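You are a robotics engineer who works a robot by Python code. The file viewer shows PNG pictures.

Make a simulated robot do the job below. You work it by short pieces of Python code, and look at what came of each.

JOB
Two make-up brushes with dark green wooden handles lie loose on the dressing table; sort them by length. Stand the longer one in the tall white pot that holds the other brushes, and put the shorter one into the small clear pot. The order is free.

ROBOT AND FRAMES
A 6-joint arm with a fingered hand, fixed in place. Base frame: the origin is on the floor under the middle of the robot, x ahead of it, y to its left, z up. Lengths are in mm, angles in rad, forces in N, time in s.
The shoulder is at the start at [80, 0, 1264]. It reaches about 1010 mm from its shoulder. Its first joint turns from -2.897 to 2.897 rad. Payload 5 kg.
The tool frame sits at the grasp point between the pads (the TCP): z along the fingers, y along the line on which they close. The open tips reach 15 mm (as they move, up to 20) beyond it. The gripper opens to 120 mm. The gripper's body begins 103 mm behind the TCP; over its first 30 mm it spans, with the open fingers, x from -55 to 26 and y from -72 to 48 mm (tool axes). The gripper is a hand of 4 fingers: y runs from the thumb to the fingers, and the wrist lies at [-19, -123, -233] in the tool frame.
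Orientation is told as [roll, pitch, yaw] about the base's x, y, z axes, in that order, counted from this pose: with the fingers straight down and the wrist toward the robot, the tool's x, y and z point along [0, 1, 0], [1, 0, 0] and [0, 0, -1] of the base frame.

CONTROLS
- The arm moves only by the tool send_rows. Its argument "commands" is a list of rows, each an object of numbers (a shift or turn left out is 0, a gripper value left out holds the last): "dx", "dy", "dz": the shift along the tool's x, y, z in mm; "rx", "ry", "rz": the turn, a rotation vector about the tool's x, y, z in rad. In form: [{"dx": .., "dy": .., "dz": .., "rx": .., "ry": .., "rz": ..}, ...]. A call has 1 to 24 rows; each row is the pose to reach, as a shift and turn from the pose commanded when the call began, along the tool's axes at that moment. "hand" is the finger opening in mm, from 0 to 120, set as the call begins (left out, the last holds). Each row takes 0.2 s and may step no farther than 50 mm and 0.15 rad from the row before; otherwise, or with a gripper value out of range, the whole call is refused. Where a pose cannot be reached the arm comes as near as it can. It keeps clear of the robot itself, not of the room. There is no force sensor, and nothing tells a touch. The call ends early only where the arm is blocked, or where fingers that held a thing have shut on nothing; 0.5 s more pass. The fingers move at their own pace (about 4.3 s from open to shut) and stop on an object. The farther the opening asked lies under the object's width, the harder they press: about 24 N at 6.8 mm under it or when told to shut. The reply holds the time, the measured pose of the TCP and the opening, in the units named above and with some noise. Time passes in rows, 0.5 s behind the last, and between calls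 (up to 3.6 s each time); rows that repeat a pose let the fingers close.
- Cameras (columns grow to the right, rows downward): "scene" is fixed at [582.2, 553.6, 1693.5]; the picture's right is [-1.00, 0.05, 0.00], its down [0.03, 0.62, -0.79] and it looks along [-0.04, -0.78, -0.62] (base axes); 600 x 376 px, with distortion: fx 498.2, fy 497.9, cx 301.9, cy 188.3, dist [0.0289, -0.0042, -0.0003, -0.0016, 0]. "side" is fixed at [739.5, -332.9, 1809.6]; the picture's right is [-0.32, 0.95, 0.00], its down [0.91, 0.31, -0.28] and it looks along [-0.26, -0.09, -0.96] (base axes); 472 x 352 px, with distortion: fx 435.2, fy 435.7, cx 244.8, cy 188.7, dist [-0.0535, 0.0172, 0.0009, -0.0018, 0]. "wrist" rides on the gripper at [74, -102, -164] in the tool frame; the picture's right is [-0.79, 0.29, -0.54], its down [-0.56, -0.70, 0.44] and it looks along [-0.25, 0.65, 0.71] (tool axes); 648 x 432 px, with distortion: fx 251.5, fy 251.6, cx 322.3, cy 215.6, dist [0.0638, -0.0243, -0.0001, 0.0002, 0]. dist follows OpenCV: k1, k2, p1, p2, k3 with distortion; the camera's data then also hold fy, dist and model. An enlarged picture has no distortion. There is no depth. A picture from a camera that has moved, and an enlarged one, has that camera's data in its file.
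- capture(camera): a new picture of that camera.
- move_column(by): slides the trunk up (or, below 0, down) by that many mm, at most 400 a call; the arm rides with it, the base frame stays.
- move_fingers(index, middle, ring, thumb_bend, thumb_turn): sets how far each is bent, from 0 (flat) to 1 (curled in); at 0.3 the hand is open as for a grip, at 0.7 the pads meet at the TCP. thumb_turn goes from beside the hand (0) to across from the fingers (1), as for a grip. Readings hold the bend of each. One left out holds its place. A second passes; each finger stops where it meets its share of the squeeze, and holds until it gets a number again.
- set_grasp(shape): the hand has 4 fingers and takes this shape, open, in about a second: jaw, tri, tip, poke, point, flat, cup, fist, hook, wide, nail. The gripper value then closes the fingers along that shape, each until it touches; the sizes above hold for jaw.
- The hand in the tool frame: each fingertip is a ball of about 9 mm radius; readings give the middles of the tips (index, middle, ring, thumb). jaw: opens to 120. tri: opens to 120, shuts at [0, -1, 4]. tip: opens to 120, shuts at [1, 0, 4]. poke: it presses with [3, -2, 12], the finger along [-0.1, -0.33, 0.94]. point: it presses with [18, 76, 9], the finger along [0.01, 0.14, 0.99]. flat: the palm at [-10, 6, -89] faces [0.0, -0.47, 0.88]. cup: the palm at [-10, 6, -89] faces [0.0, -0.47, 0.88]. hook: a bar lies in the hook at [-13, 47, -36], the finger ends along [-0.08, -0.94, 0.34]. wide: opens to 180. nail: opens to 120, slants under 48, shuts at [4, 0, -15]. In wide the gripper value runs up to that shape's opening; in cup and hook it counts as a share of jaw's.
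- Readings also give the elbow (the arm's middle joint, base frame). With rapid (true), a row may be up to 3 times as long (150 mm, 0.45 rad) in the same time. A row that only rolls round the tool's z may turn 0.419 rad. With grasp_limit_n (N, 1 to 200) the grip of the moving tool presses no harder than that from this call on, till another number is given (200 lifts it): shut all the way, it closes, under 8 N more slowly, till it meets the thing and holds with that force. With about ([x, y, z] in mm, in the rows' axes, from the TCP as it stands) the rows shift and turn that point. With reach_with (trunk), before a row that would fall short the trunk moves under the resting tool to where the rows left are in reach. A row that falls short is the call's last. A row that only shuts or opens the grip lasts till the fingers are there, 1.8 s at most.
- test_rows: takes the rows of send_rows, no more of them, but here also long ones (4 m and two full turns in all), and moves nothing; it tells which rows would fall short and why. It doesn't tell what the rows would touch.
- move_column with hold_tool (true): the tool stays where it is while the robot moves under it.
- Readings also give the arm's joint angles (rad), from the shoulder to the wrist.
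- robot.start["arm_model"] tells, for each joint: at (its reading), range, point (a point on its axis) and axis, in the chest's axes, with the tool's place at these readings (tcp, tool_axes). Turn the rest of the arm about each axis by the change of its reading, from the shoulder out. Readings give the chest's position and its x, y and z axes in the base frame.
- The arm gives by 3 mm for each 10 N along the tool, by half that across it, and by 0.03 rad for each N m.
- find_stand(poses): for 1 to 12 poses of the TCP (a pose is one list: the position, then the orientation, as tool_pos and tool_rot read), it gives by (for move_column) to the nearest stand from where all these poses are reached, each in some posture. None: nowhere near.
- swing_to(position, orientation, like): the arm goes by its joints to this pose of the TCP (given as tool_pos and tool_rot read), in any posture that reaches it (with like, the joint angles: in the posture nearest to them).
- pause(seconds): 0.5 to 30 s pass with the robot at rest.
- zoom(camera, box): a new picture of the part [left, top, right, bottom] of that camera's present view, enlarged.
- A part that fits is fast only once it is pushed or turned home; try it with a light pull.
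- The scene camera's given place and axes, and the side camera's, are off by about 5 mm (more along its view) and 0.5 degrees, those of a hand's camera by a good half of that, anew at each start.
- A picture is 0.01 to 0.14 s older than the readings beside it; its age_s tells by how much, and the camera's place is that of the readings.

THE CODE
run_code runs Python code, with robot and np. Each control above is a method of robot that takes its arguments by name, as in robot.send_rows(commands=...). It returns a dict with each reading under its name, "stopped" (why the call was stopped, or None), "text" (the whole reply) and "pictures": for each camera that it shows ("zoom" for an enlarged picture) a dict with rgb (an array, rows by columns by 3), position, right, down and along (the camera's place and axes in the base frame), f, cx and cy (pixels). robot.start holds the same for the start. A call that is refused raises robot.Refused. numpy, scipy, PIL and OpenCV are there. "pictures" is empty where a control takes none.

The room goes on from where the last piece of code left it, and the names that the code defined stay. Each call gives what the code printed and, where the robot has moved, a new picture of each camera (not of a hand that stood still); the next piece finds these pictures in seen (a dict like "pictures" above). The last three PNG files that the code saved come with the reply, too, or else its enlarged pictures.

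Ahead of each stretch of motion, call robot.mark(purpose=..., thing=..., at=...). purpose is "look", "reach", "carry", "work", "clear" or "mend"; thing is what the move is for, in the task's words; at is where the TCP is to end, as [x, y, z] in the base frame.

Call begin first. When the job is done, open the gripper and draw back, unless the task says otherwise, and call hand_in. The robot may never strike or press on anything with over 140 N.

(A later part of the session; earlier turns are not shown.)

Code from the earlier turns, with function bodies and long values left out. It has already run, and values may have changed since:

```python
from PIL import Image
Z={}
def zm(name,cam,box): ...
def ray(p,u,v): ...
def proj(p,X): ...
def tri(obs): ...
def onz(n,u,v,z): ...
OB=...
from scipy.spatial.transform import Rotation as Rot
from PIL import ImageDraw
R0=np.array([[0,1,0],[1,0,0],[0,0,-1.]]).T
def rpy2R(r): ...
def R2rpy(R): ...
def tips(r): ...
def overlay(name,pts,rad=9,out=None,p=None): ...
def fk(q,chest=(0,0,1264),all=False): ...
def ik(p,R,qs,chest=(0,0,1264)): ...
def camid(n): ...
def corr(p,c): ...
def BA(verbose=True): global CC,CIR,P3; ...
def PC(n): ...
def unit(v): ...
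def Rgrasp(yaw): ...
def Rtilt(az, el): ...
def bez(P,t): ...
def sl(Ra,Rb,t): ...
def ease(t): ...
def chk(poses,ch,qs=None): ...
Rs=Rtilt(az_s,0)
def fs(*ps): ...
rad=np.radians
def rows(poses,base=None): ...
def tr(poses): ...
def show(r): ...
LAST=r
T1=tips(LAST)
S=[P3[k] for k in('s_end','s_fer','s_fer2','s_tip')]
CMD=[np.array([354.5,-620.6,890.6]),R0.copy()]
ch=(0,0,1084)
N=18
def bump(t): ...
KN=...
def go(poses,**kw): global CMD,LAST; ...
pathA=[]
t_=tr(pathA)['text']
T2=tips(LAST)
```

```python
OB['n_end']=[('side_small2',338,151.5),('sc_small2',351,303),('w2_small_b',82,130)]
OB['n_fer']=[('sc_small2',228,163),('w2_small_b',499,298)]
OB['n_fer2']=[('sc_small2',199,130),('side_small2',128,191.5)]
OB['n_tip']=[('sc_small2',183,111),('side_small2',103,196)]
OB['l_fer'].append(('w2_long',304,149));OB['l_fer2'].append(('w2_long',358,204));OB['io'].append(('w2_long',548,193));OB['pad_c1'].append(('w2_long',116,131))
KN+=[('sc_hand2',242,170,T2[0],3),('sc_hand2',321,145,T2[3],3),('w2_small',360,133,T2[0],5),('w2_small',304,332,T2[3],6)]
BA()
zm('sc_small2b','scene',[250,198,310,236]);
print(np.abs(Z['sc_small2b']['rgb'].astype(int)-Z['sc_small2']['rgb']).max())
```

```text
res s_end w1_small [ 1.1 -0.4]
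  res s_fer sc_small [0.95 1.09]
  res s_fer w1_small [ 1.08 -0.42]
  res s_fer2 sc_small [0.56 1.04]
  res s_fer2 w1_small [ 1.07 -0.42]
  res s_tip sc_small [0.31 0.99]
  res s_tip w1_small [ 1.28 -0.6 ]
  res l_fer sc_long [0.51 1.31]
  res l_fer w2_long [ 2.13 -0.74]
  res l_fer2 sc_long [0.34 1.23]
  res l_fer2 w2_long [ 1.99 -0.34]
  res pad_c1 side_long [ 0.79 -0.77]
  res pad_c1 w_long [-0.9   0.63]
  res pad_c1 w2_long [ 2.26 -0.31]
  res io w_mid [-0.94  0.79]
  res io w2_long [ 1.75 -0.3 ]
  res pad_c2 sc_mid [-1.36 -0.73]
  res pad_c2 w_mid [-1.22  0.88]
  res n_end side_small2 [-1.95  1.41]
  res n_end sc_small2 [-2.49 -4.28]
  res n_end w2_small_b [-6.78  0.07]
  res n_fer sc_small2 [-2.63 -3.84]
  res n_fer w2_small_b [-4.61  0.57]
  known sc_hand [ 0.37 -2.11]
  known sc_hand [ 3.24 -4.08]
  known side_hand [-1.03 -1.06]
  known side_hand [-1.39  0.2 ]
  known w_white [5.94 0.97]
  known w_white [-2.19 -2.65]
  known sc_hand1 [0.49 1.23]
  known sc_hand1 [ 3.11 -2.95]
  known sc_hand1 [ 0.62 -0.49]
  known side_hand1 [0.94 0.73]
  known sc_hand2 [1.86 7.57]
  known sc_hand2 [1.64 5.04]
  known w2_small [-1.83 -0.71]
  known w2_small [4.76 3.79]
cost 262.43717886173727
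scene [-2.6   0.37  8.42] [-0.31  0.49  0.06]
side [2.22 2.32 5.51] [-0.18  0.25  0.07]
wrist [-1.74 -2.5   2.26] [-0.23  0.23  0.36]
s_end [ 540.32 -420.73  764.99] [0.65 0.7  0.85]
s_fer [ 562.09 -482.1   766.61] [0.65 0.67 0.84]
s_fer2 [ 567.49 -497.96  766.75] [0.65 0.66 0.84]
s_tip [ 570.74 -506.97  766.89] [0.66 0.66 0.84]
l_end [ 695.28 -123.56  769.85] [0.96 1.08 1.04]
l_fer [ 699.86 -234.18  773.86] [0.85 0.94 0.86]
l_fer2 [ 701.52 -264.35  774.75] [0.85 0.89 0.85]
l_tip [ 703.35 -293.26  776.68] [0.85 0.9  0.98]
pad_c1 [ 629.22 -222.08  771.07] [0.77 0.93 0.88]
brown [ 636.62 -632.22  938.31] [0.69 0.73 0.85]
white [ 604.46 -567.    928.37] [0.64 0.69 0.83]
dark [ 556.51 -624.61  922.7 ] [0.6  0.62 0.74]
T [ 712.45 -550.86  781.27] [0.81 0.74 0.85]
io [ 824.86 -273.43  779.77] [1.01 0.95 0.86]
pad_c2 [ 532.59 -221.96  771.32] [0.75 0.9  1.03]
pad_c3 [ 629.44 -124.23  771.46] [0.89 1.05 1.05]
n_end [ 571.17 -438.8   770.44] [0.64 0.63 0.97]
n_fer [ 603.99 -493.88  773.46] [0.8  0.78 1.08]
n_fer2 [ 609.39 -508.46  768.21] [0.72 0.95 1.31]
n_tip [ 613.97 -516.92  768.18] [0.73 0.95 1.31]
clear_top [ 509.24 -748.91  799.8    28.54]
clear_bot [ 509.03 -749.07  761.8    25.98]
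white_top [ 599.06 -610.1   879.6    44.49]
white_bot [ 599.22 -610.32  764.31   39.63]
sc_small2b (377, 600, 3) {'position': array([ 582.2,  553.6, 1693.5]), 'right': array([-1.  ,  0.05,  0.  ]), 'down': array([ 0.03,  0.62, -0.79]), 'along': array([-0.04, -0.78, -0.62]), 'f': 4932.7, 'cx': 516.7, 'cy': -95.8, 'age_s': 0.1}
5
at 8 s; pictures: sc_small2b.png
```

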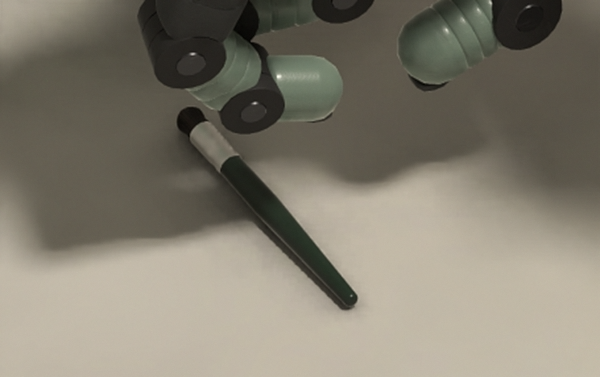

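```python
for k in('n_end','n_fer','n_fer2','n_tip'): 
    o=OB.pop(k)
BA(False)
for n,u,v in [('side_small2',338,151.5),('sc_small2',351,303),('w2_small_b',82,130)]: print(n,onz(PC(n),u,v,765))
r=robot.pause(seconds=1.0);show(r);LAST=r
zm('side_small3','side',[160,205,245,268]);
zm('sc_small3','scene',[235,192,310,239]);
zm('w3_small','wrist',[275,195,395,275]);
```

```text
side_small2 [ 567.91 -436.03  765.  ]
sc_small2 [ 567.92 -433.65  765.  ]
w2_small_b [ 581.67 -443.66  765.  ]
{'stopped': None, 'time': 8.6, 'tool_pos': [562.4, -483.3, 792.9], 'tool_rot': [0.003, 0.001, 0.342], 'finger_gap': 17.6, 'shape': 'nail', 'bend': [0.73, 0.93, 0.95, 0.48, 1.0], 'fingertips': [[4.6, 18.1, -14.9], [-10.6, -3.9, -54.9], [-33.2, -7.3, -64.7], [2.9, -19.2, -16.9]], 'joint angles': [0.969, 0.944, 0.0, 1.194, 0.654, -1.876, -1.021], 'elbow': [278.5, -292.0, 877.8], 'trunk travel left (down, up)': [-363.0, 477.0], 'chest position': [0.2, -0.6, 1083.9]}
side_small3 (351, 472, 3) {'position': array([ 739.5, -332.9, 1809.6]), 'right': array([-0.32,  0.95,  0.  ]), 'down': array([ 0.91,  0.31, -0.28]), 'along': array([-0.26, -0.09, -0.96]), 'f': 2410.8, 'cx': 470.5, 'cy': -89.8, 'age_s': 0.095}
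sc_small3 (377, 600, 3) {'position': array([ 582.2,  553.6, 1693.5]), 'right': array([-1.  ,  0.05,  0.  ]), 'down': array([ 0.03,  0.62, -0.79]), 'along': array([-0.04, -0.78, -0.62]), 'f': 3986.3, 'cx': 534.9, 'cy': -29.5, 'age_s': 0.096}
w3_small (436, 648, 3) {'position': array([ 442.1, -450. ,  957.9]), 'right': array([ 0.54, -0.65,  0.54]), 'down': array([-0.47, -0.76, -0.44]), 'along': array([ 0.7 , -0.02, -0.72]), 'f': 1364.2, 'cx': 255.7, 'cy': 113.4, 'age_s': 0.04}
at 9 s; pictures: scene, wrist, side, side_small3.png, sc_small3.png, w3_small.png
```

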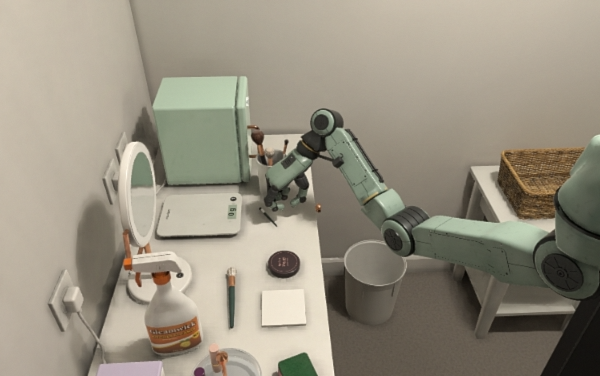

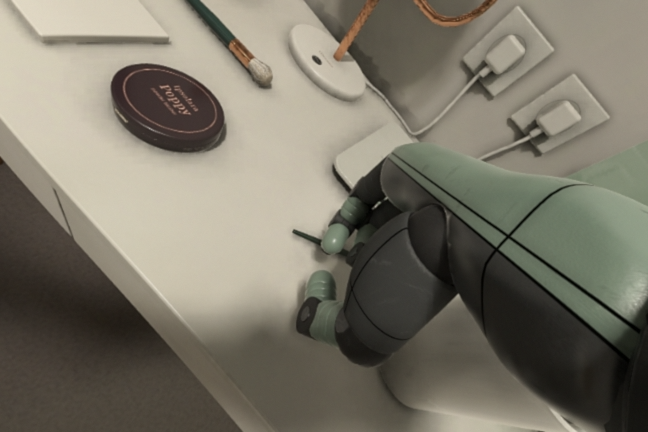

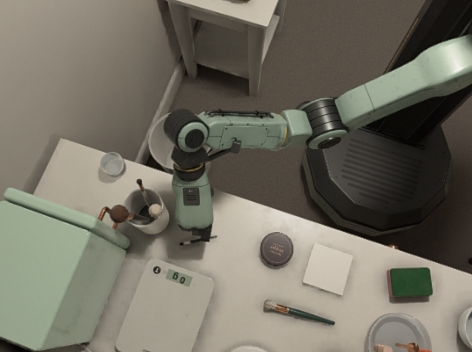

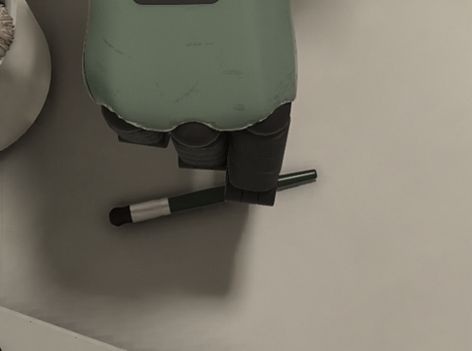

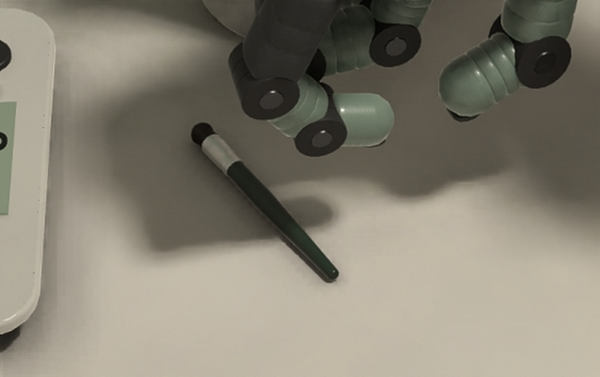

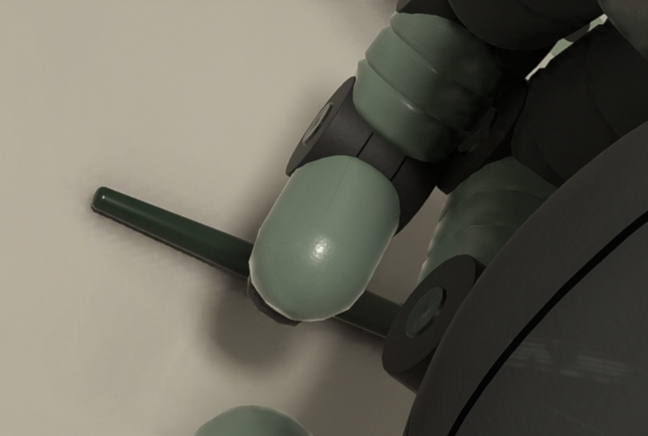

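```python
for n,u,v in [('side_small3',317,174.5),('sc_small3',333,278),('w3_small',96,197)]: print(n,onz(PC(n),u,v,765))
OB['n_end']=[('side_small3',317,174.5),('sc_small3',333,278),('w3_small',96,197)]
OB['n_fer']=[('sc_small3',233,167),('side_small3',169,205.5)]
OB['n_fer2']=[('sc_small3',209,141),('side_small3',131,213.5)]
OB['n_tip']=[('sc_small3',196,126),('side_small3',109,218)]
BA()
```

```text
side_small3 [ 590.82 -444.92  765.  ]
sc_small3 [ 590.83 -442.01  765.  ]
w3_small [ 588.5  -446.16  765.  ]
  res pad_c2 sc_mid [-1.5  -0.65]
  res pad_c2 w_mid [-1.32  0.82]
  known sc_hand [ 0.19 -1.84]
  known sc_hand [ 1.07 -1.9 ]
  known side_hand [-0.92 -1.02]
  known side_hand [-0.93  0.06]
  known w_white [3.49 0.79]
  known w_white [-4.64 -2.27]
  known sc_hand1 [-1.15 -0.65]
  known sc_hand1 [-0.23 -3.12]
  known sc_hand1 [-1.34 -0.75]
  known side_hand1 [0.05 0.69]
  known sc_hand2 [0.19 1.31]
  known sc_hand2 [-0.36 -0.55]
  known w2_small [-7.23 -1.27]
  known w2_small [-3.47  2.66]
cost 40.02051355692872
scene [-1.2   2.19 -0.47] [-0.31  0.46 -0.27]
side [3.27 4.01 1.77] [-0.07  0.28 -0.16]
wrist [ 0.07 -2.13  2.26] [-0.17 -0.07  0.02]
s_end [ 539.46 -419.44  762.81] [0.65 0.7  0.85]
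s_fer [ 561.59 -480.97  764.57] [0.65 0.67 0.84]
s_fer2 [ 567.08 -496.87  764.75] [0.66 0.66 0.84]
s_tip [ 570.38 -505.9   764.91] [0.66 0.66 0.84]
l_end [ 693.84 -119.43  766.36] [0.96 1.1  1.05]
l_fer [ 699.4  -231.18  771.01] [0.86 0.95 0.87]
l_fer2 [ 701.18 -261.57  771.99] [0.85 0.9  0.86]
l_tip [ 702.74 -290.29  773.39] [0.86 0.91 0.98]
pad_c1 [ 628.36 -219.31  768.18] [0.77 0.94 0.88]
brown [ 637.48 -631.41  936.86] [0.69 0.73 0.85]
white [ 604.86 -566.12  926.86] [0.64 0.69 0.83]
dark [ 556.88 -624.01  921.94] [0.61 0.62 0.74]
T [ 712.97 -549.12  779.03] [0.81 0.74 0.86]
io [ 825.13 -270.05  776.9 ] [1.01 0.96 0.87]
pad_c2 [ 530.59 -219.44  768.29] [0.75 0.91 1.04]
pad_c3 [ 627.59 -120.47  768.13] [0.89 1.07 1.06]
n_end [ 590.63 -445.73  761.87] [0.66 0.63 0.98]
n_fer [ 624.71 -501.21  764.7 ] [0.74 0.95 1.32]
n_fer2 [ 633.3  -515.56  764.65] [0.75 0.96 1.33]
n_tip [ 638.11 -523.9   764.63] [0.75 0.96 1.33]
clear_top [ 509.64 -749.01  798.24   28.66]
clear_bot [ 509.18 -749.14  759.77   25.91]
white_top [ 599.5  -609.36  877.88   44.71]
white_bot [ 599.51 -609.48  761.5    39.58]
at 9 s; pictures: none, as the robot has not moved
```

```python
zm('side_handall','side',[115,105,265,255]);
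zm('sc_handall','scene',[230,105,380,230]);
def tool2base(r,P): return np.array(r['tool_pos'])+np.atleast_2d(P)@rpy2R(r['tool_rot']).T
def base2tool(r,P): return (np.atleast_2d(P)-np.array(r['tool_pos']))@rpy2R(r['tool_rot'])
axp=np.array([[-19,-123,-233],[-19.4,-80.8,-177.1],[-19,-60,-150],[-15,-10,-122],[-15,35,-100]])
for n in('side_handall','sc_handall'):
    p=PC(n);im=Image.fromarray(p['rgb']).resize((p['rgb'].shape[1]*2,p['rgb'].shape[0]*2),Image.BICUBIC);d=ImageDraw.Draw(im)
    for xx,c in((-55,'red'),(-19,'yellow'),(26,'cyan')):
        P=axp.copy();P[:,0]=xx
        uv=proj(p,tool2base(LAST,P))*2
        d.line([tuple(a) for a in uv],fill=c)
        for u,v in uv: d.ellipse([u-3,v-3,u+3,v+3],outline=c)
    im.save(n+'.png')
zm('sc_nail','scene',[268,184,304,216]);
```

```text
side_handall (351, 472, 3) {'position': array([ 739.5, -332.9, 1809.6]), 'right': array([-0.32,  0.95,  0.  ]), 'down': array([ 0.91,  0.31, -0.28]), 'along': array([-0.26, -0.09, -0.96]), 'f': 1013.4, 'cx': 364.2, 'cy': 195.9, 'age_s': 0.095}
sc_handall (377, 600, 3) {'position': array([ 582.2,  553.6, 1693.5]), 'right': array([-1.  ,  0.05,  0.  ]), 'down': array([ 0.03,  0.62, -0.79]), 'along': array([-0.04, -0.78, -0.62]), 'f': 1501.3, 'cx': 290.5, 'cy': 250.8, 'age_s': 0.096}
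sc_nail (377, 600, 3) {'position': array([ 582.2,  553.6, 1693.5]), 'right': array([-1.  ,  0.05,  0.  ]), 'down': array([ 0.03,  0.62, -0.79]), 'along': array([-0.04, -0.78, -0.62]), 'f': 5855.3, 'cx': 486.8, 'cy': 50.6, 'age_s': 0.096}
at 9 s; pictures: side_handall.png, sc_handall.png, sc_nail.png
```

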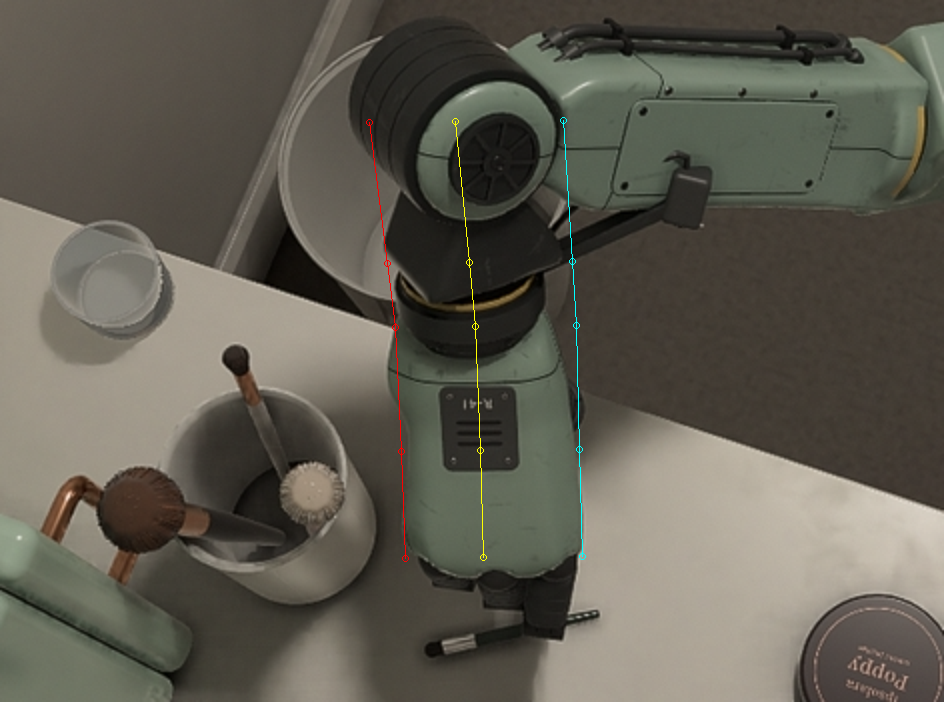

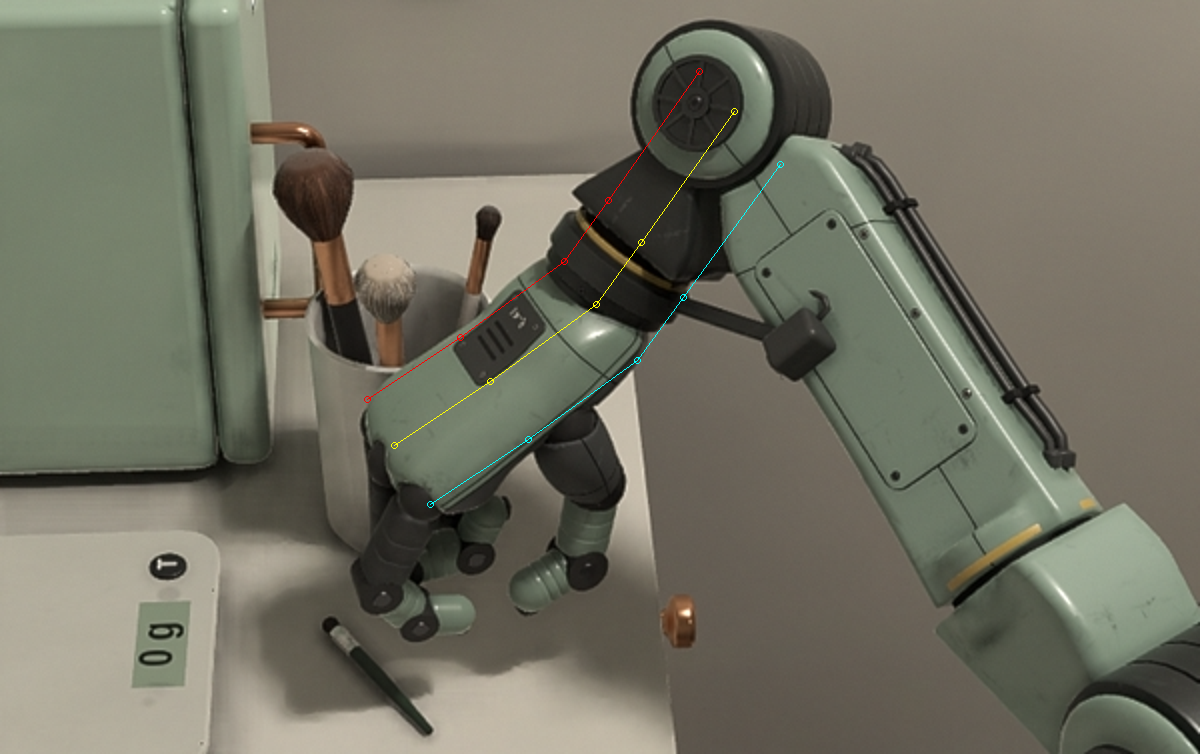

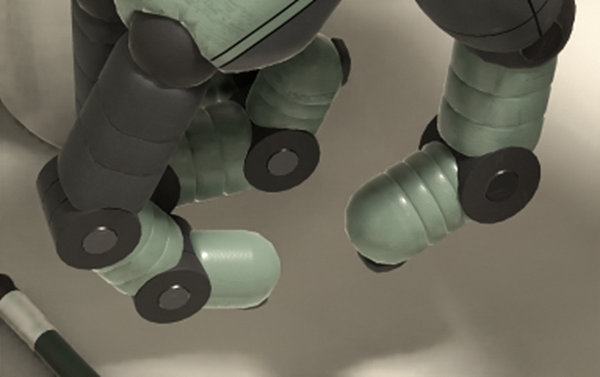

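```python
TZ=760.5
def seg(a,b,r,n=8): return [np.r_[np.array(a,float)*(1-t)+np.array(b,float)*t,r] for t in np.linspace(0,1,n)]
WC=CIR['white_top'][:2].copy();WZ=CIR['white_top'][2];CCt=CIR['clear_top'].copy()
OBS={}
OBS['wpot']=np.array([[WC[0]+r*np.cos(a),WC[1]+r*np.sin(a),z,1.5] for a in np.linspace(0,2*np.pi,72,endpoint=False) for z,r in zip(np.linspace(TZ,WZ-1.5,12),np.linspace(40,43.2,12))])
OBS['cpot']=np.array([[CCt[0]+r*np.cos(a),CCt[1]+r*np.sin(a),z,1.2] for a in np.linspace(0,2*np.pi,90,endpoint=False) for z,r in zip(np.linspace(TZ,CCt[2]-1,14),np.linspace(24.8,27.5,14))])
OBS['white']=np.array([np.r_[P3['white'],16]]+seg([604.8,-578,868],[604.8,-569,910],8))
OBS['brown']=np.array([np.r_[P3['brown'],22]]+seg([626.8,-624,878],[634,-628,915],10)+seg([606,-614,768],[626.8,-624,878],8,16))
OBS['dark']=np.array([np.r_[P3['dark']+[0,0,3],7.5]]+seg([565.2,-621.5,882],P3['dark'],5))
OBS['handle']=np.array(seg([638.7,-658,950],[638.7,-658,850],7))
OBS['fridge']=np.array([[x,-625,z,1] for x in np.linspace(668,900,25) for z in np.linspace(765,1050,30)]+[[668,y,z,1] for y in np.linspace(-625,-820,20) for z in np.linspace(765,1050,30)])
def handmodel(gap):
    g=gap/2+9.5
    H=seg([4.5,g,-15],[5,g+21,-22],10,4)+seg([5,g+21,-22],[8,g+36,-42],11.5,4)+seg([8,g+36,-42],[14,40,-92],12,6)
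    H+=seg([3,-g,-17],[2,-g-21,-33],11,4)+seg([2,-g-21,-33],[3,-g-24,-62],12,4)+seg([3,-g-24,-65],[4,-42,-105],19,5)
    H+=seg([-11,-4,-55],[-11,8,-36],10.5,3)+seg([-11,8,-36],[-11,42,-42],11.5,4)+seg([-11,42,-42],[-12,42,-95],12,5)
    H+=seg([-33,-7,-65],[-34,4,-44],10.5,3)+seg([-34,4,-44],[-36,36,-46],11.5,4)+seg([-36,36,-46],[-40,38,-95],12,5)
    for x in(-40,-25,-10,8): H+=seg([x,28,-105],[x,-45,-140],20,8)
    H+=seg([-19,-55,-148],[-19,-123,-233],41,10)+seg([-19,-123,-233],[-19,-123,-233],55,1)
    H+=seg([15,-85,-175],[74,-102,-164],8,6)+seg([76,-108,-170],[76,-108,-170],24,1)
    return np.array(H)
def clear(p,R,gap=18,H=None):
    H=handmodel(gap) if H is None else H;W=p+H[:,:3]@R.T;o={}
    for k,O in OBS.items():
        D=np.linalg.norm(W[:,None]-O[None,:,:3],axis=2)-H[:,3][:,None]-O[None,:,3];o[k]=round(float(D.min()),1)
    m=W[:,0]+H[:,3]>480
    o['table']=round(float((W[m,2]-H[m,3]).min()-TZ),1) if m.any() else 999
    return o
a_s=unit((P3['n_tip']-P3['n_end'])*[1,1,0]);az_s=np.arctan2(a_s[1],a_s[0]);print(np.degrees(az_s))
MID=np.array([3.8,-0.5,-15.9])
for sg in (63,68):
  for dy in (0,-6,-10):
    for el in (10,14,18,22):
        R=Rtilt(az_s+rad(dy),rad(el));g=P3['n_end']+a_s*sg;g[2]=TZ+12
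        p=g-R@MID;c=clear(p,R);print(sg,dy,el,c['wpot'],c['white'],c['table'])
print(ik(p,R,LAST['joint angles'],ch))
```

```text
-58.722261498724365
63 0 10 9.1 -5.0 1.0
63 0 14 16.5 3.9 1.0
63 0 18 24.0 13.0 0.9
63 0 22 31.6 22.2 0.9
63 -6 10 13.8 0.3 1.0
63 -6 14 21.6 9.1 1.0
63 -6 18 29.5 18.0 0.9
63 -6 22 37.3 26.5 0.9
63 -10 10 17.0 3.8 1.0
63 -10 14 25.0 12.6 1.0
63 -10 18 33.1 20.9 0.9
63 -10 22 41.1 29.4 0.9
68 0 10 5.3 -9.8 1.0
68 0 14 12.4 -0.8 1.0
68 0 18 19.7 8.3 0.9
68 0 22 27.1 17.5 0.9
68 -6 10 9.7 -4.3 1.0
68 -6 14 17.3 4.4 1.0
68 -6 18 25.1 13.4 0.9
68 -6 22 32.8 21.9 0.9
68 -10 10 12.9 -0.9 1.0
68 -10 14 20.7 7.8 1.0
68 -10 18 28.6 16.3 0.9
68 -10 22 36.5 24.8 0.9
(array([ 0.88,  0.84,  0.  ,  1.27,  0.5 , -1.54, -1.25]), np.float64(1.1984274950416618e-13))
at 9 s; pictures: none, as the robot has not moved
```

```python
Rg=Rtilt(az_s+rad(-5),rad(17));SG=64
g=P3['n_end']+a_s*SG;g[2]=TZ+13.5
pg=g-Rg@MID-np.array([-0.4,1.0,-1.5])
robot.mark(purpose='reach',thing='shorter make-up brush',at=[float(v) for v in pg])
N=9;pa,Ra=CMD
path=[(bez([pa,pg+[0,0,40]+(pa-pg)*[.3,.3,0],pg+[0,0,25],pg],ease(i/N)),sl(Ra,Rg,ease(i/N*1.5))) for i in range(1,N+1)]
for p,R in path: print(p,clear(p,R))
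t_=tr(path)['text'];print(t_)
if t_.startswith('every') and min(clear(p,R)['white'] for p,R in path)>10:
    go(path);print(tips(LAST),g)
    zm('w4_small','wrist',[265,215,385,305]);zm('sc_small4','scene',[240,188,300,230]);zm('side_small4','side',[160,205,245,268]);
```

```text
[ 567.62 -486.67  795.58] {'wpot': 37.1, 'cpot': 206.9, 'white': 16.3, 'brown': 83.4, 'dark': 62.4, 'handle': 120.9, 'fridge': 107.2, 'table': 40.0}
[ 579.09 -490.82  796.43] {'wpot': 36.4, 'cpot': 210.1, 'white': 13.5, 'brown': 81.0, 'dark': 62.6, 'handle': 119.8, 'fridge': 104.7, 'table': 40.6}
[ 593.43 -496.    795.86] {'wpot': 34.6, 'cpot': 209.3, 'white': 12.0, 'brown': 79.3, 'dark': 63.5, 'handle': 119.0, 'fridge': 103.2, 'table': 39.6}
[ 607.08 -500.94  792.67] {'wpot': 34.6, 'cpot': 207.7, 'white': 11.9, 'brown': 78.9, 'dark': 65.3, 'handle': 118.9, 'fridge': 102.1, 'table': 35.9}
[ 617.67 -504.77  786.64] {'wpot': 36.1, 'cpot': 206.6, 'white': 11.9, 'brown': 79.0, 'dark': 66.8, 'handle': 118.5, 'fridge': 97.5, 'table': 29.4}
[ 624.3  -507.17  778.63] {'wpot': 36.7, 'cpot': 205.8, 'white': 10.9, 'brown': 78.0, 'dark': 66.1, 'handle': 117.1, 'fridge': 94.3, 'table': 21.2}
[ 627.42 -508.29  770.37] {'wpot': 31.3, 'cpot': 205.4, 'white': 9.9, 'brown': 77.4, 'dark': 64.3, 'handle': 115.2, 'fridge': 92.3, 'table': 12.9}
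[ 628.3  -508.61  763.94] {'wpot': 27.4, 'cpot': 203.8, 'white': 11.2, 'brown': 77.7, 'dark': 63.5, 'handle': 114.6, 'fridge': 91.7, 'table': 6.5}
[ 628.37 -508.64  761.41] {'wpot': 26.1, 'cpot': 202.6, 'white': 12.1, 'brown': 77.7, 'dark': 63.4, 'handle': 114.6, 'fridge': 91.7, 'table': 3.9}
every row is in reach
fingertips at the last pose, as now bent (base frame): [[640.0, -493.0, 774.0], [622.0, -506.0, 817.0], [627.0, -524.0, 833.0], [608.0, -510.0, 776.0]]
at 9 s; pictures: scene, wrist, side
```

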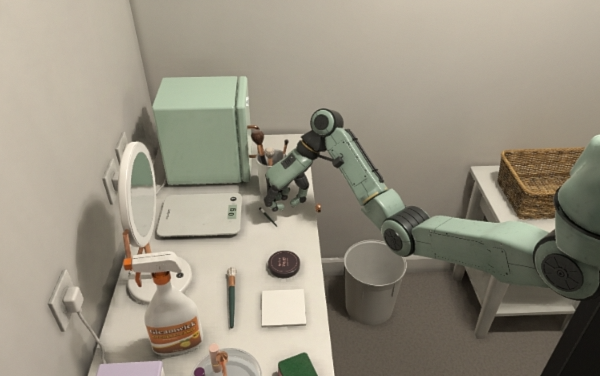

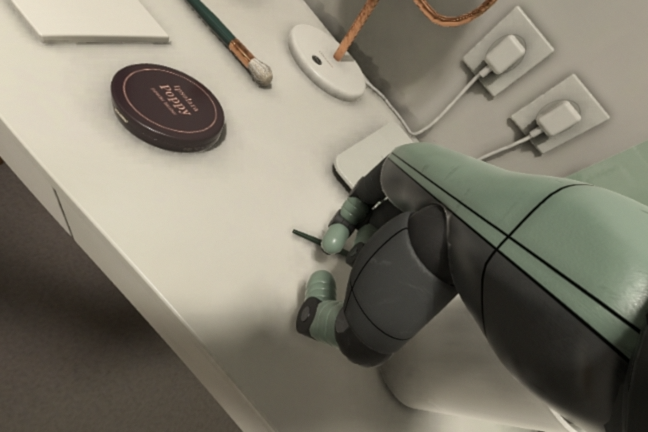

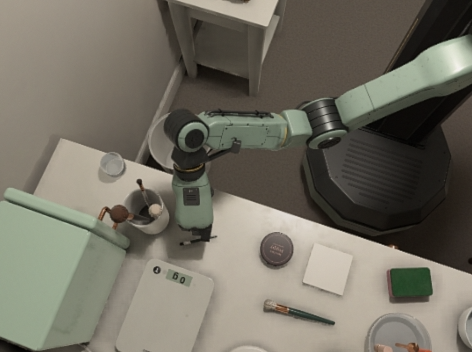

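```python
bk=-a_s*10
path=[(bez([pa,pg+[0,0,38]+(pa-pg)*[.3,.3,0]+bk*1.2,pg+[0,0,22]+bk*.6,pg],ease(i/N)),sl(Ra,Rg,ease(i/N*1.5))) for i in range(1,N+1)]
print([clear(p,R)['white'] for p,R in path])
if min(clear(p,R)['white'] for p,R in path)>10:
    go(path);print(tips(LAST),g)
    zm('w4_small','wrist',[265,215,385,305]);zm('sc_small4','scene',[240,188,300,230]);zm('side_small4','side',[160,205,245,268]);
```

```text
[17.4, 17.2, 18.0, 18.7, 18.1, 15.3, 12.3, 11.9, 12.1]
{'stopped': None, 'time': 10.8, 'tool_pos': [628.7, -508.1, 760.7], 'tool_rot': [-0.293, 0.003, 0.456], 'finger_gap': 17.6, 'shape': 'nail', 'bend': [0.73, 0.93, 0.95, 0.48, 1.0], 'fingertips': [[4.6, 18.1, -14.9], [-10.6, -3.9, -54.9], [-33.2, -7.3, -64.7], [2.9, -19.2, -16.9]], 'joint angles': [0.894, 0.915, 0.0, 1.138, 0.565, -1.607, -1.295], 'elbow': [296.6, -268.4, 869.1], "joints allow a turn about the tool's z of": [3.316, -0.698], 'trunk travel left (down, up)': [-363.0, 477.0], 'chest position': [0.2, -0.6, 1083.9]}
cmd [ 628.37 -508.64  761.41] [-0.3   0.    0.46] err [ 0.33  0.54 -0.71] [ 0.11  0.25 -0.15]
[[ 641.15 -492.29  773.58]
 [ 622.83 -504.62  816.33]
 [ 628.11 -522.98  832.25]
 [ 608.13 -509.66  776.1 ]] [ 623.86 -500.43  774.  ]
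w4_small (436, 648, 3) {'position': array([ 485.2, -447.5,  895.7]), 'right': array([ 0.52, -0.41,  0.75]), 'down': array([-0.34, -0.9 , -0.26]), 'along': array([ 0.78, -0.12, -0.61]), 'f': 1228.5, 'cx': 310.9, 'cy': 3.0, 'age_s': 0.029}
sc_small4 (377, 600, 3) {'position': array([ 582.2,  553.6, 1693.5]), 'right': array([-1.  ,  0.05,  0.  ]), 'down': array([ 0.03,  0.62, -0.79]), 'along': array([-0.04, -0.78, -0.62]), 'f': 4463.8, 'cx': 585.5, 'cy': 2.8, 'age_s': 0.085}
side_small4 (351, 472, 3) {'position': array([ 739.5, -332.9, 1809.6]), 'right': array([-0.32,  0.95,  0.  ]), 'down': array([ 0.91,  0.31, -0.28]), 'along': array([-0.26, -0.09, -0.96]), 'f': 2410.8, 'cx': 470.5, 'cy': -89.8, 'age_s': 0.084}
at 11 s; pictures: scene, wrist, side, w4_small.png, sc_small4.png, side_small4.png
```

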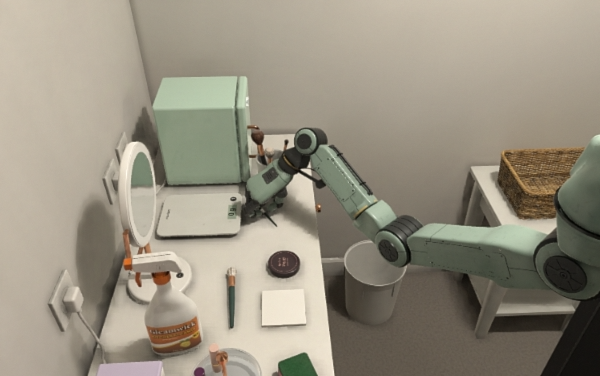

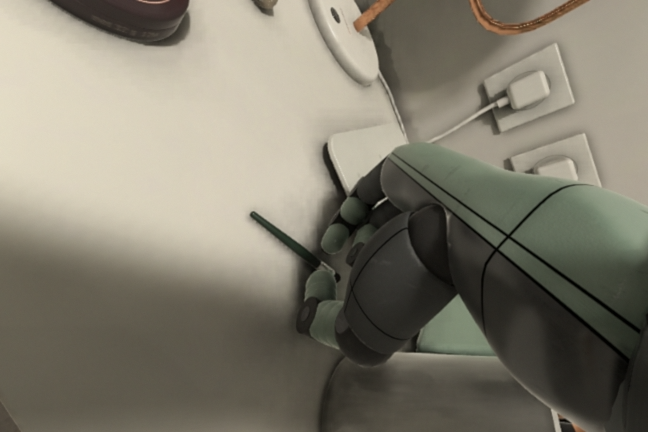

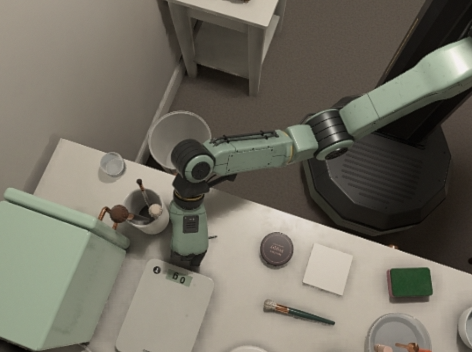

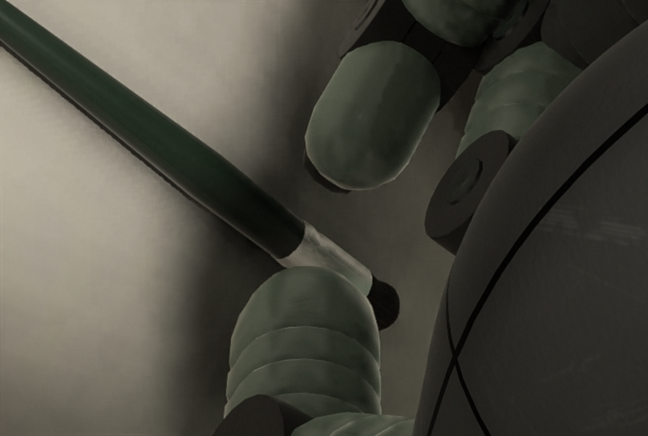

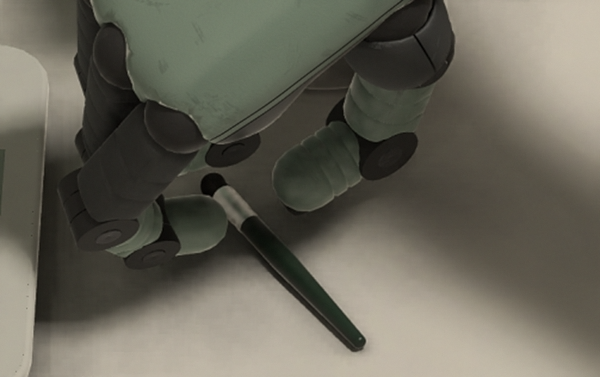

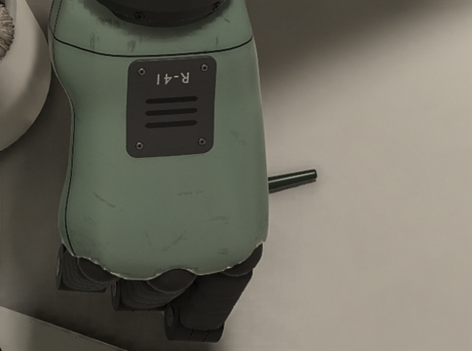

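```python
T4=tips(LAST)
def tric(o): return tri([(PC(n),u,v) for n,u,v in o])
f4=tric([('w4_small',291,240),('sc_small4',248,225)]);i4=tric([('w4_small',360,133),('sc_small4',198,222)]);t4=tric([('w4_small',304,332),('sc_small4',303,181)])
print(f4,i4,t4,P3['n_fer'],T4[[0,3]])
print(proj(PC('w4_small'),np.array([P3['n_fer'],P3['n_fer2'],T4[0],T4[3]])),proj(PC('sc_small4'),np.array([P3['n_fer'],P3['n_fer2'],T4[0],T4[3]])))
def bright(n,g=.55):
    im=(255*(Z[n]['rgb']/255.)**g).astype(np.uint8);Image.fromarray(im).resize((im.shape[1]*3//2,im.shape[0]*3//2),Image.BICUBIC).save(n+'.png')
bright('w4_small');bright('sc_small4')
```

```text
(array([ 624.91, -501.5 ,  763.55]), [0.0, 0.0]) (array([ 639.87, -491.86,  773.55]), [0.3, 0.3]) (array([ 607.26, -508.32,  775.17]), [0.1, 0.1]) [ 624.71 -501.21  764.7 ] [[ 641.15 -492.29  773.58]
 [ 608.13 -509.66  776.1 ]]
[[294.98 237.94]
 [358.76 289.27]
 [366.63 132.3 ]
 [316.37 336.23]] [[248.32 222.63]
 [221.36 193.54]
 [194.07 221.64]
 [300.01 176.01]]
at 11 s; pictures: w4_small.png, sc_small4.png
```

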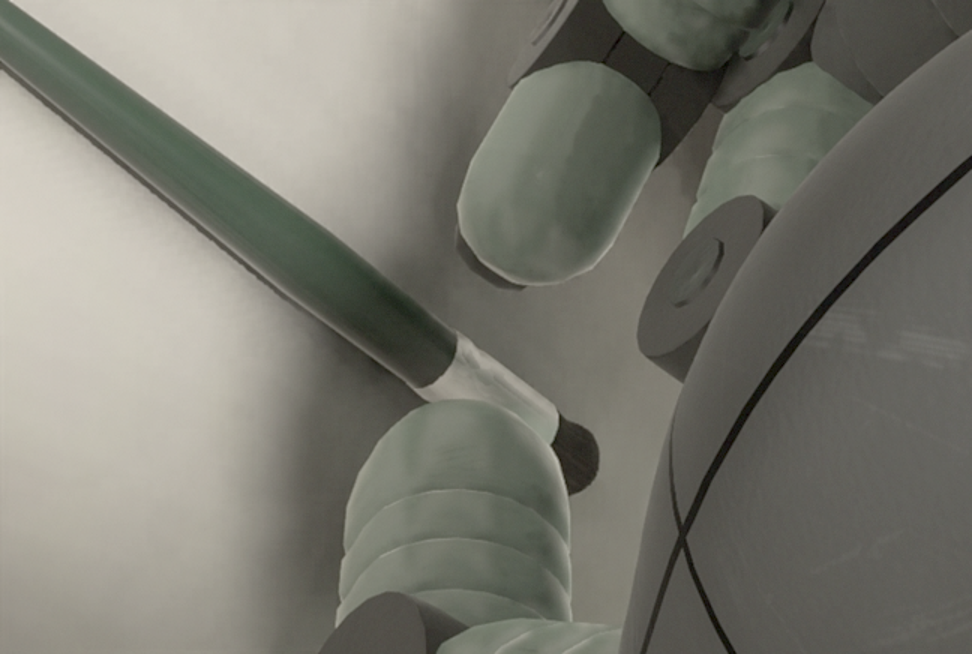

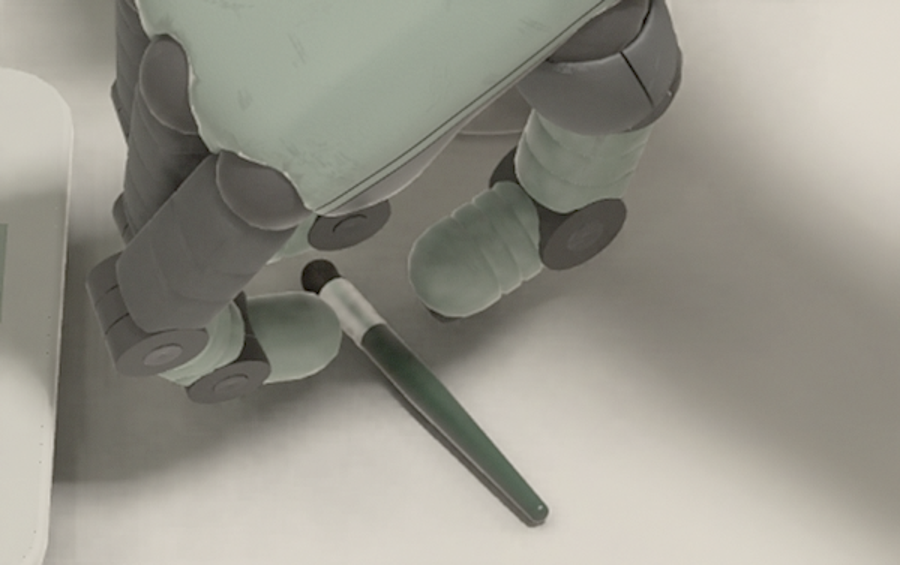

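```python
ft0=np.array(LAST['fingertips']);e0=LAST['tool_pos'][2]-CMD[0][2]
def contact(): 
    d=np.array(LAST['fingertips'])[[0,3],2]-ft0[[0,3],2];e=LAST['tool_pos'][2]-CMD[0][2]-e0
    print('deflect',d,'lag',e,tips(LAST)[[0,3]]);return -d.min()+max(e,0)
p,R=CMD
go([(p+[0,0,-3],R),(p+[0,0,-5],R)])
if contact()<0.7:
    p,R=CMD;go([(p+[0,0,-2],R)]);contact()
go([tuple(CMD)]*3,hand=0,grasp_limit_n=5);print(tips(LAST))
zm('w5_small','wrist',[265,215,385,305]);zm('sc_small5','scene',[240,188,300,230]);bright('w5_small');bright('sc_small5')
```

```text
{'stopped': None, 'time': 11.6, 'tool_pos': [628.3, -509.2, 757.2], 'tool_rot': [-0.294, 0.0, 0.455], 'finger_gap': 18.1, 'shape': 'nail', 'bend': [0.73, 0.93, 0.95, 0.48, 1.0], 'fingertips': [[4.2, 18.2, -15.1], [-10.6, -3.9, -54.9], [-33.2, -7.3, -64.7], [2.9, -19.2, -16.9]], 'joint angles': [0.894, 0.911, 0.0, 1.133, 0.565, -1.6, -1.3], 'elbow': [295.8, -268.7, 863.4], "joints allow a turn about the tool's z of": [3.316, -0.698], 'trunk travel left (down, up)': [-363.0, 477.0], 'chest position': [-0.0, -0.4, 1083.9]}
cmd [ 628.37 -508.64  756.41] [-0.3   0.    0.46] err [-0.07 -0.56  0.79] [ 0.14  0.07 -0.21]
deflect [-0.2  0. ] lag 1.5 [[ 640.96 -493.66  770.44]
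 [ 607.68 -510.75  772.53]]
{'stopped': None, 'time': 13.3, 'tool_pos': [628.7, -509.2, 757.7], 'tool_rot': [-0.294, 0.0, 0.455], 'finger_gap': 1.8, 'shape': 'nail', 'bend': [0.75, 0.97, 0.98, 0.5, 1.0], 'fingertips': [[6.1, 8.9, -14.4], [-11.5, -4.7, -63.1], [-33.4, -8.1, -71.7], [3.7, -12.6, -15.5]], 'joint angles': [0.894, 0.911, 0.0, 1.133, 0.565, -1.599, -1.299], 'elbow': [297.6, -270.2, 866.2], "joints allow a turn about the tool's z of": [3.316, -0.698], 'trunk travel left (down, up)': [-363.0, 477.0], 'chest position': [-0.0, -0.4, 1083.9]}
cmd [ 628.37 -508.64  756.41] [-0.3   0.    0.46] err [ 0.33 -0.56  1.29] [ 0.14  0.07 -0.21]
[[ 632.3  -496.3   769.71]
 [ 621.28 -504.73  821.43]
 [ 626.34 -522.81  836.  ]
 [ 613.85 -507.52  771.46]]
w5_small (436, 648, 3) {'position': array([ 486.9, -447.7,  891.4]), 'right': array([ 0.52, -0.41,  0.75]), 'down': array([-0.34, -0.9 , -0.26]), 'along': array([ 0.78, -0.12, -0.61]), 'f': 1228.5, 'cx': 310.9, 'cy': 3.0, 'age_s': 0.051}
sc_small5 (377, 600, 3) {'position': array([ 582.2,  553.6, 1693.5]), 'right': array([-1.  ,  0.05,  0.  ]), 'down': array([ 0.03,  0.62, -0.79]), 'along': array([-0.04, -0.78, -0.62]), 'f': 4463.8, 'cx': 585.5, 'cy': 2.8, 'age_s': 0.107}
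at 13 s; pictures: scene, wrist, side, w5_small.png, sc_small5.png
```

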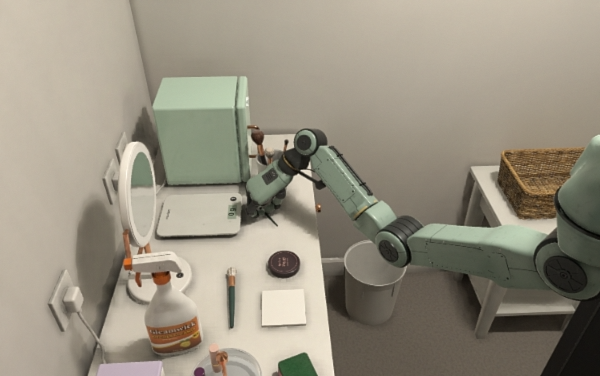

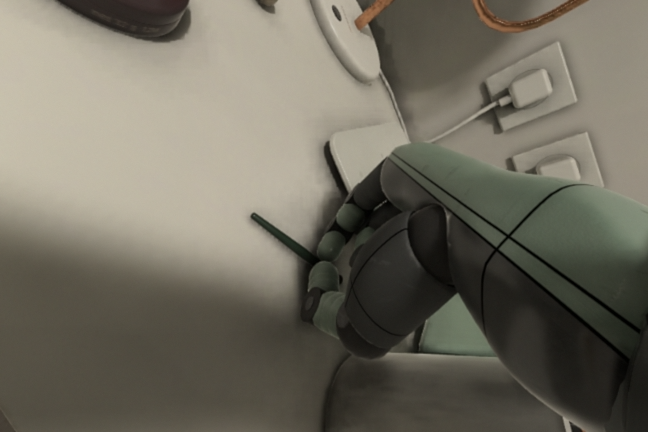

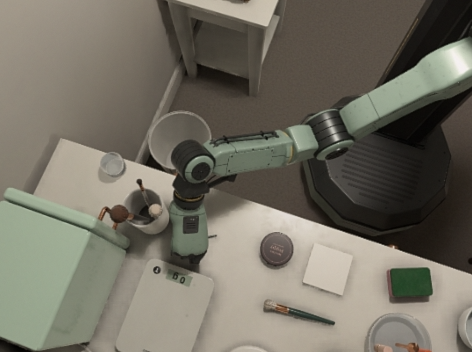

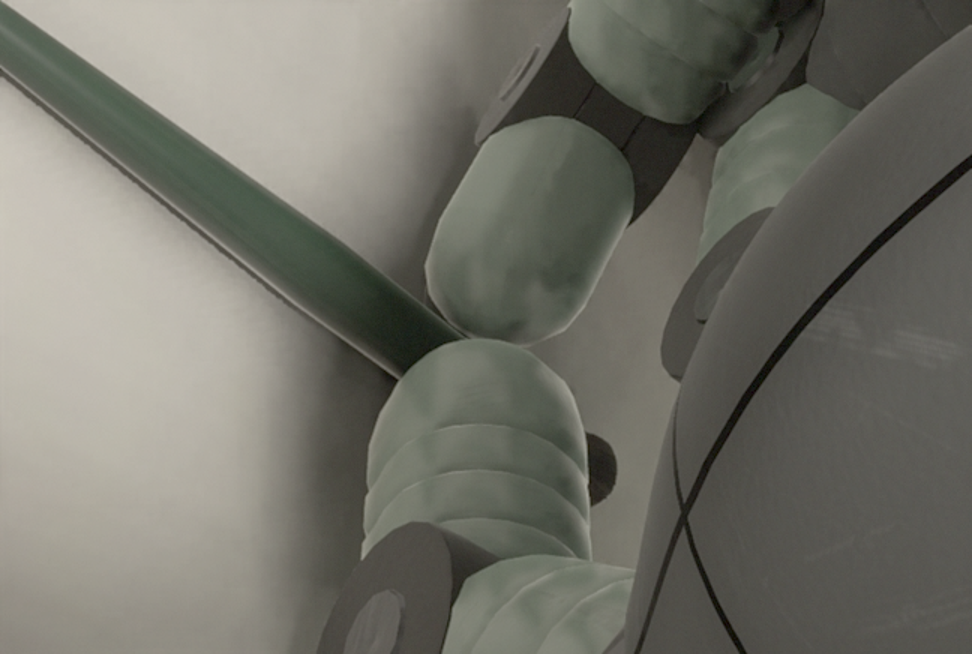

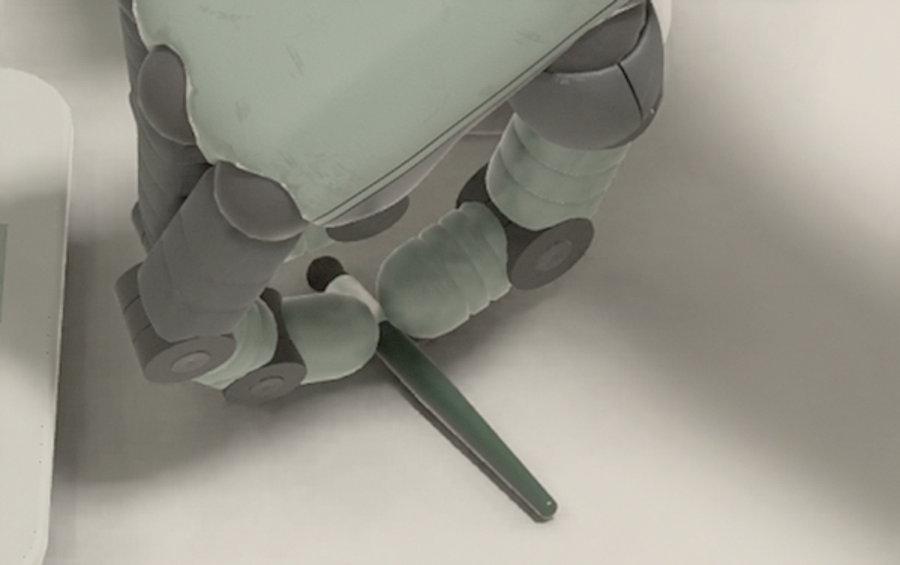

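```python
robot.mark(purpose='carry',thing='shorter make-up brush',at=[520,-772,812])
p,R=CMD
path=[(p+[0,0,z]-a_s*b,R) for z,b in((4,0),(11,0),(19,1),(27,3),(35,6))]
print([clear(p,R,3)['white'] for p,R in path])
go(path);print(tips(LAST))
zm('w6_small','wrist',[225,195,375,305]);zm('sc_small6','scene',[230,180,310,232]);zm('side_small6','side',[160,205,245,268]);bright('w6_small');bright('sc_small6')
```

```text
[12.5, 10.0, 9.2, 10.9, 13.9]
{'stopped': None, 'time': 14.7, 'tool_pos': [624.6, -504.6, 790.5], 'tool_rot': [-0.294, 0.001, 0.455], 'finger_gap': 1.6, 'shape': 'nail', 'bend': [0.75, 0.98, 0.99, 0.5, 1.0], 'fingertips': [[4.8, 9.3, -14.5], [-11.3, -4.1, -64.1], [-32.9, -6.4, -73.5], [3.7, -12.6, -15.5]], 'joint angles': [0.894, 0.932, 0.0, 1.197, 0.567, -1.672, -1.253], 'elbow': [301.0, -273.1, 872.3], "joints allow a turn about the tool's z of": [3.316, -0.698], 'trunk travel left (down, up)': [-363.0, 477.0], 'chest position': [0.1, -0.6, 1083.9]}
cmd [ 625.26 -503.51  791.41] [-0.3   0.    0.46] err [-0.66 -1.09 -0.91] [ 0.11  0.12 -0.21]
[[ 629.1  -492.61  802.98]
 [ 617.56 -499.4   855.13]
 [ 623.4  -516.53  870.39]
 [ 609.76 -502.92  804.28]]
w6_small (436, 648, 3) {'position': array([ 481.7, -442.6,  927.8]), 'right': array([ 0.52, -0.41,  0.75]), 'down': array([-0.34, -0.9 , -0.26]), 'along': array([ 0.78, -0.12, -0.61]), 'f': 1004.0, 'cx': 411.6, 'cy': 82.1, 'age_s': 0.044}
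sc_small6 (377, 600, 3) {'position': array([ 582.2,  553.6, 1693.5]), 'right': array([-1.  ,  0.05,  0.  ]), 'down': array([ 0.03,  0.62, -0.79]), 'along': array([-0.04, -0.78, -0.62]), 'f': 3606.7, 'cx': 530.7, 'cy': 60.1, 'age_s': 0.1}
side_small6 (351, 472, 3) {'position': array([ 739.5, -332.9, 1809.6]), 'right': array([-0.32,  0.95,  0.  ]), 'down': array([ 0.91,  0.31, -0.28]), 'along': array([-0.26, -0.09, -0.96]), 'f': 2410.8, 'cx': 470.5, 'cy': -89.8, 'age_s': 0.099}
at 15 s; pictures: scene, wrist, side, side_small6.png, w6_small.png, sc_small6.png
```

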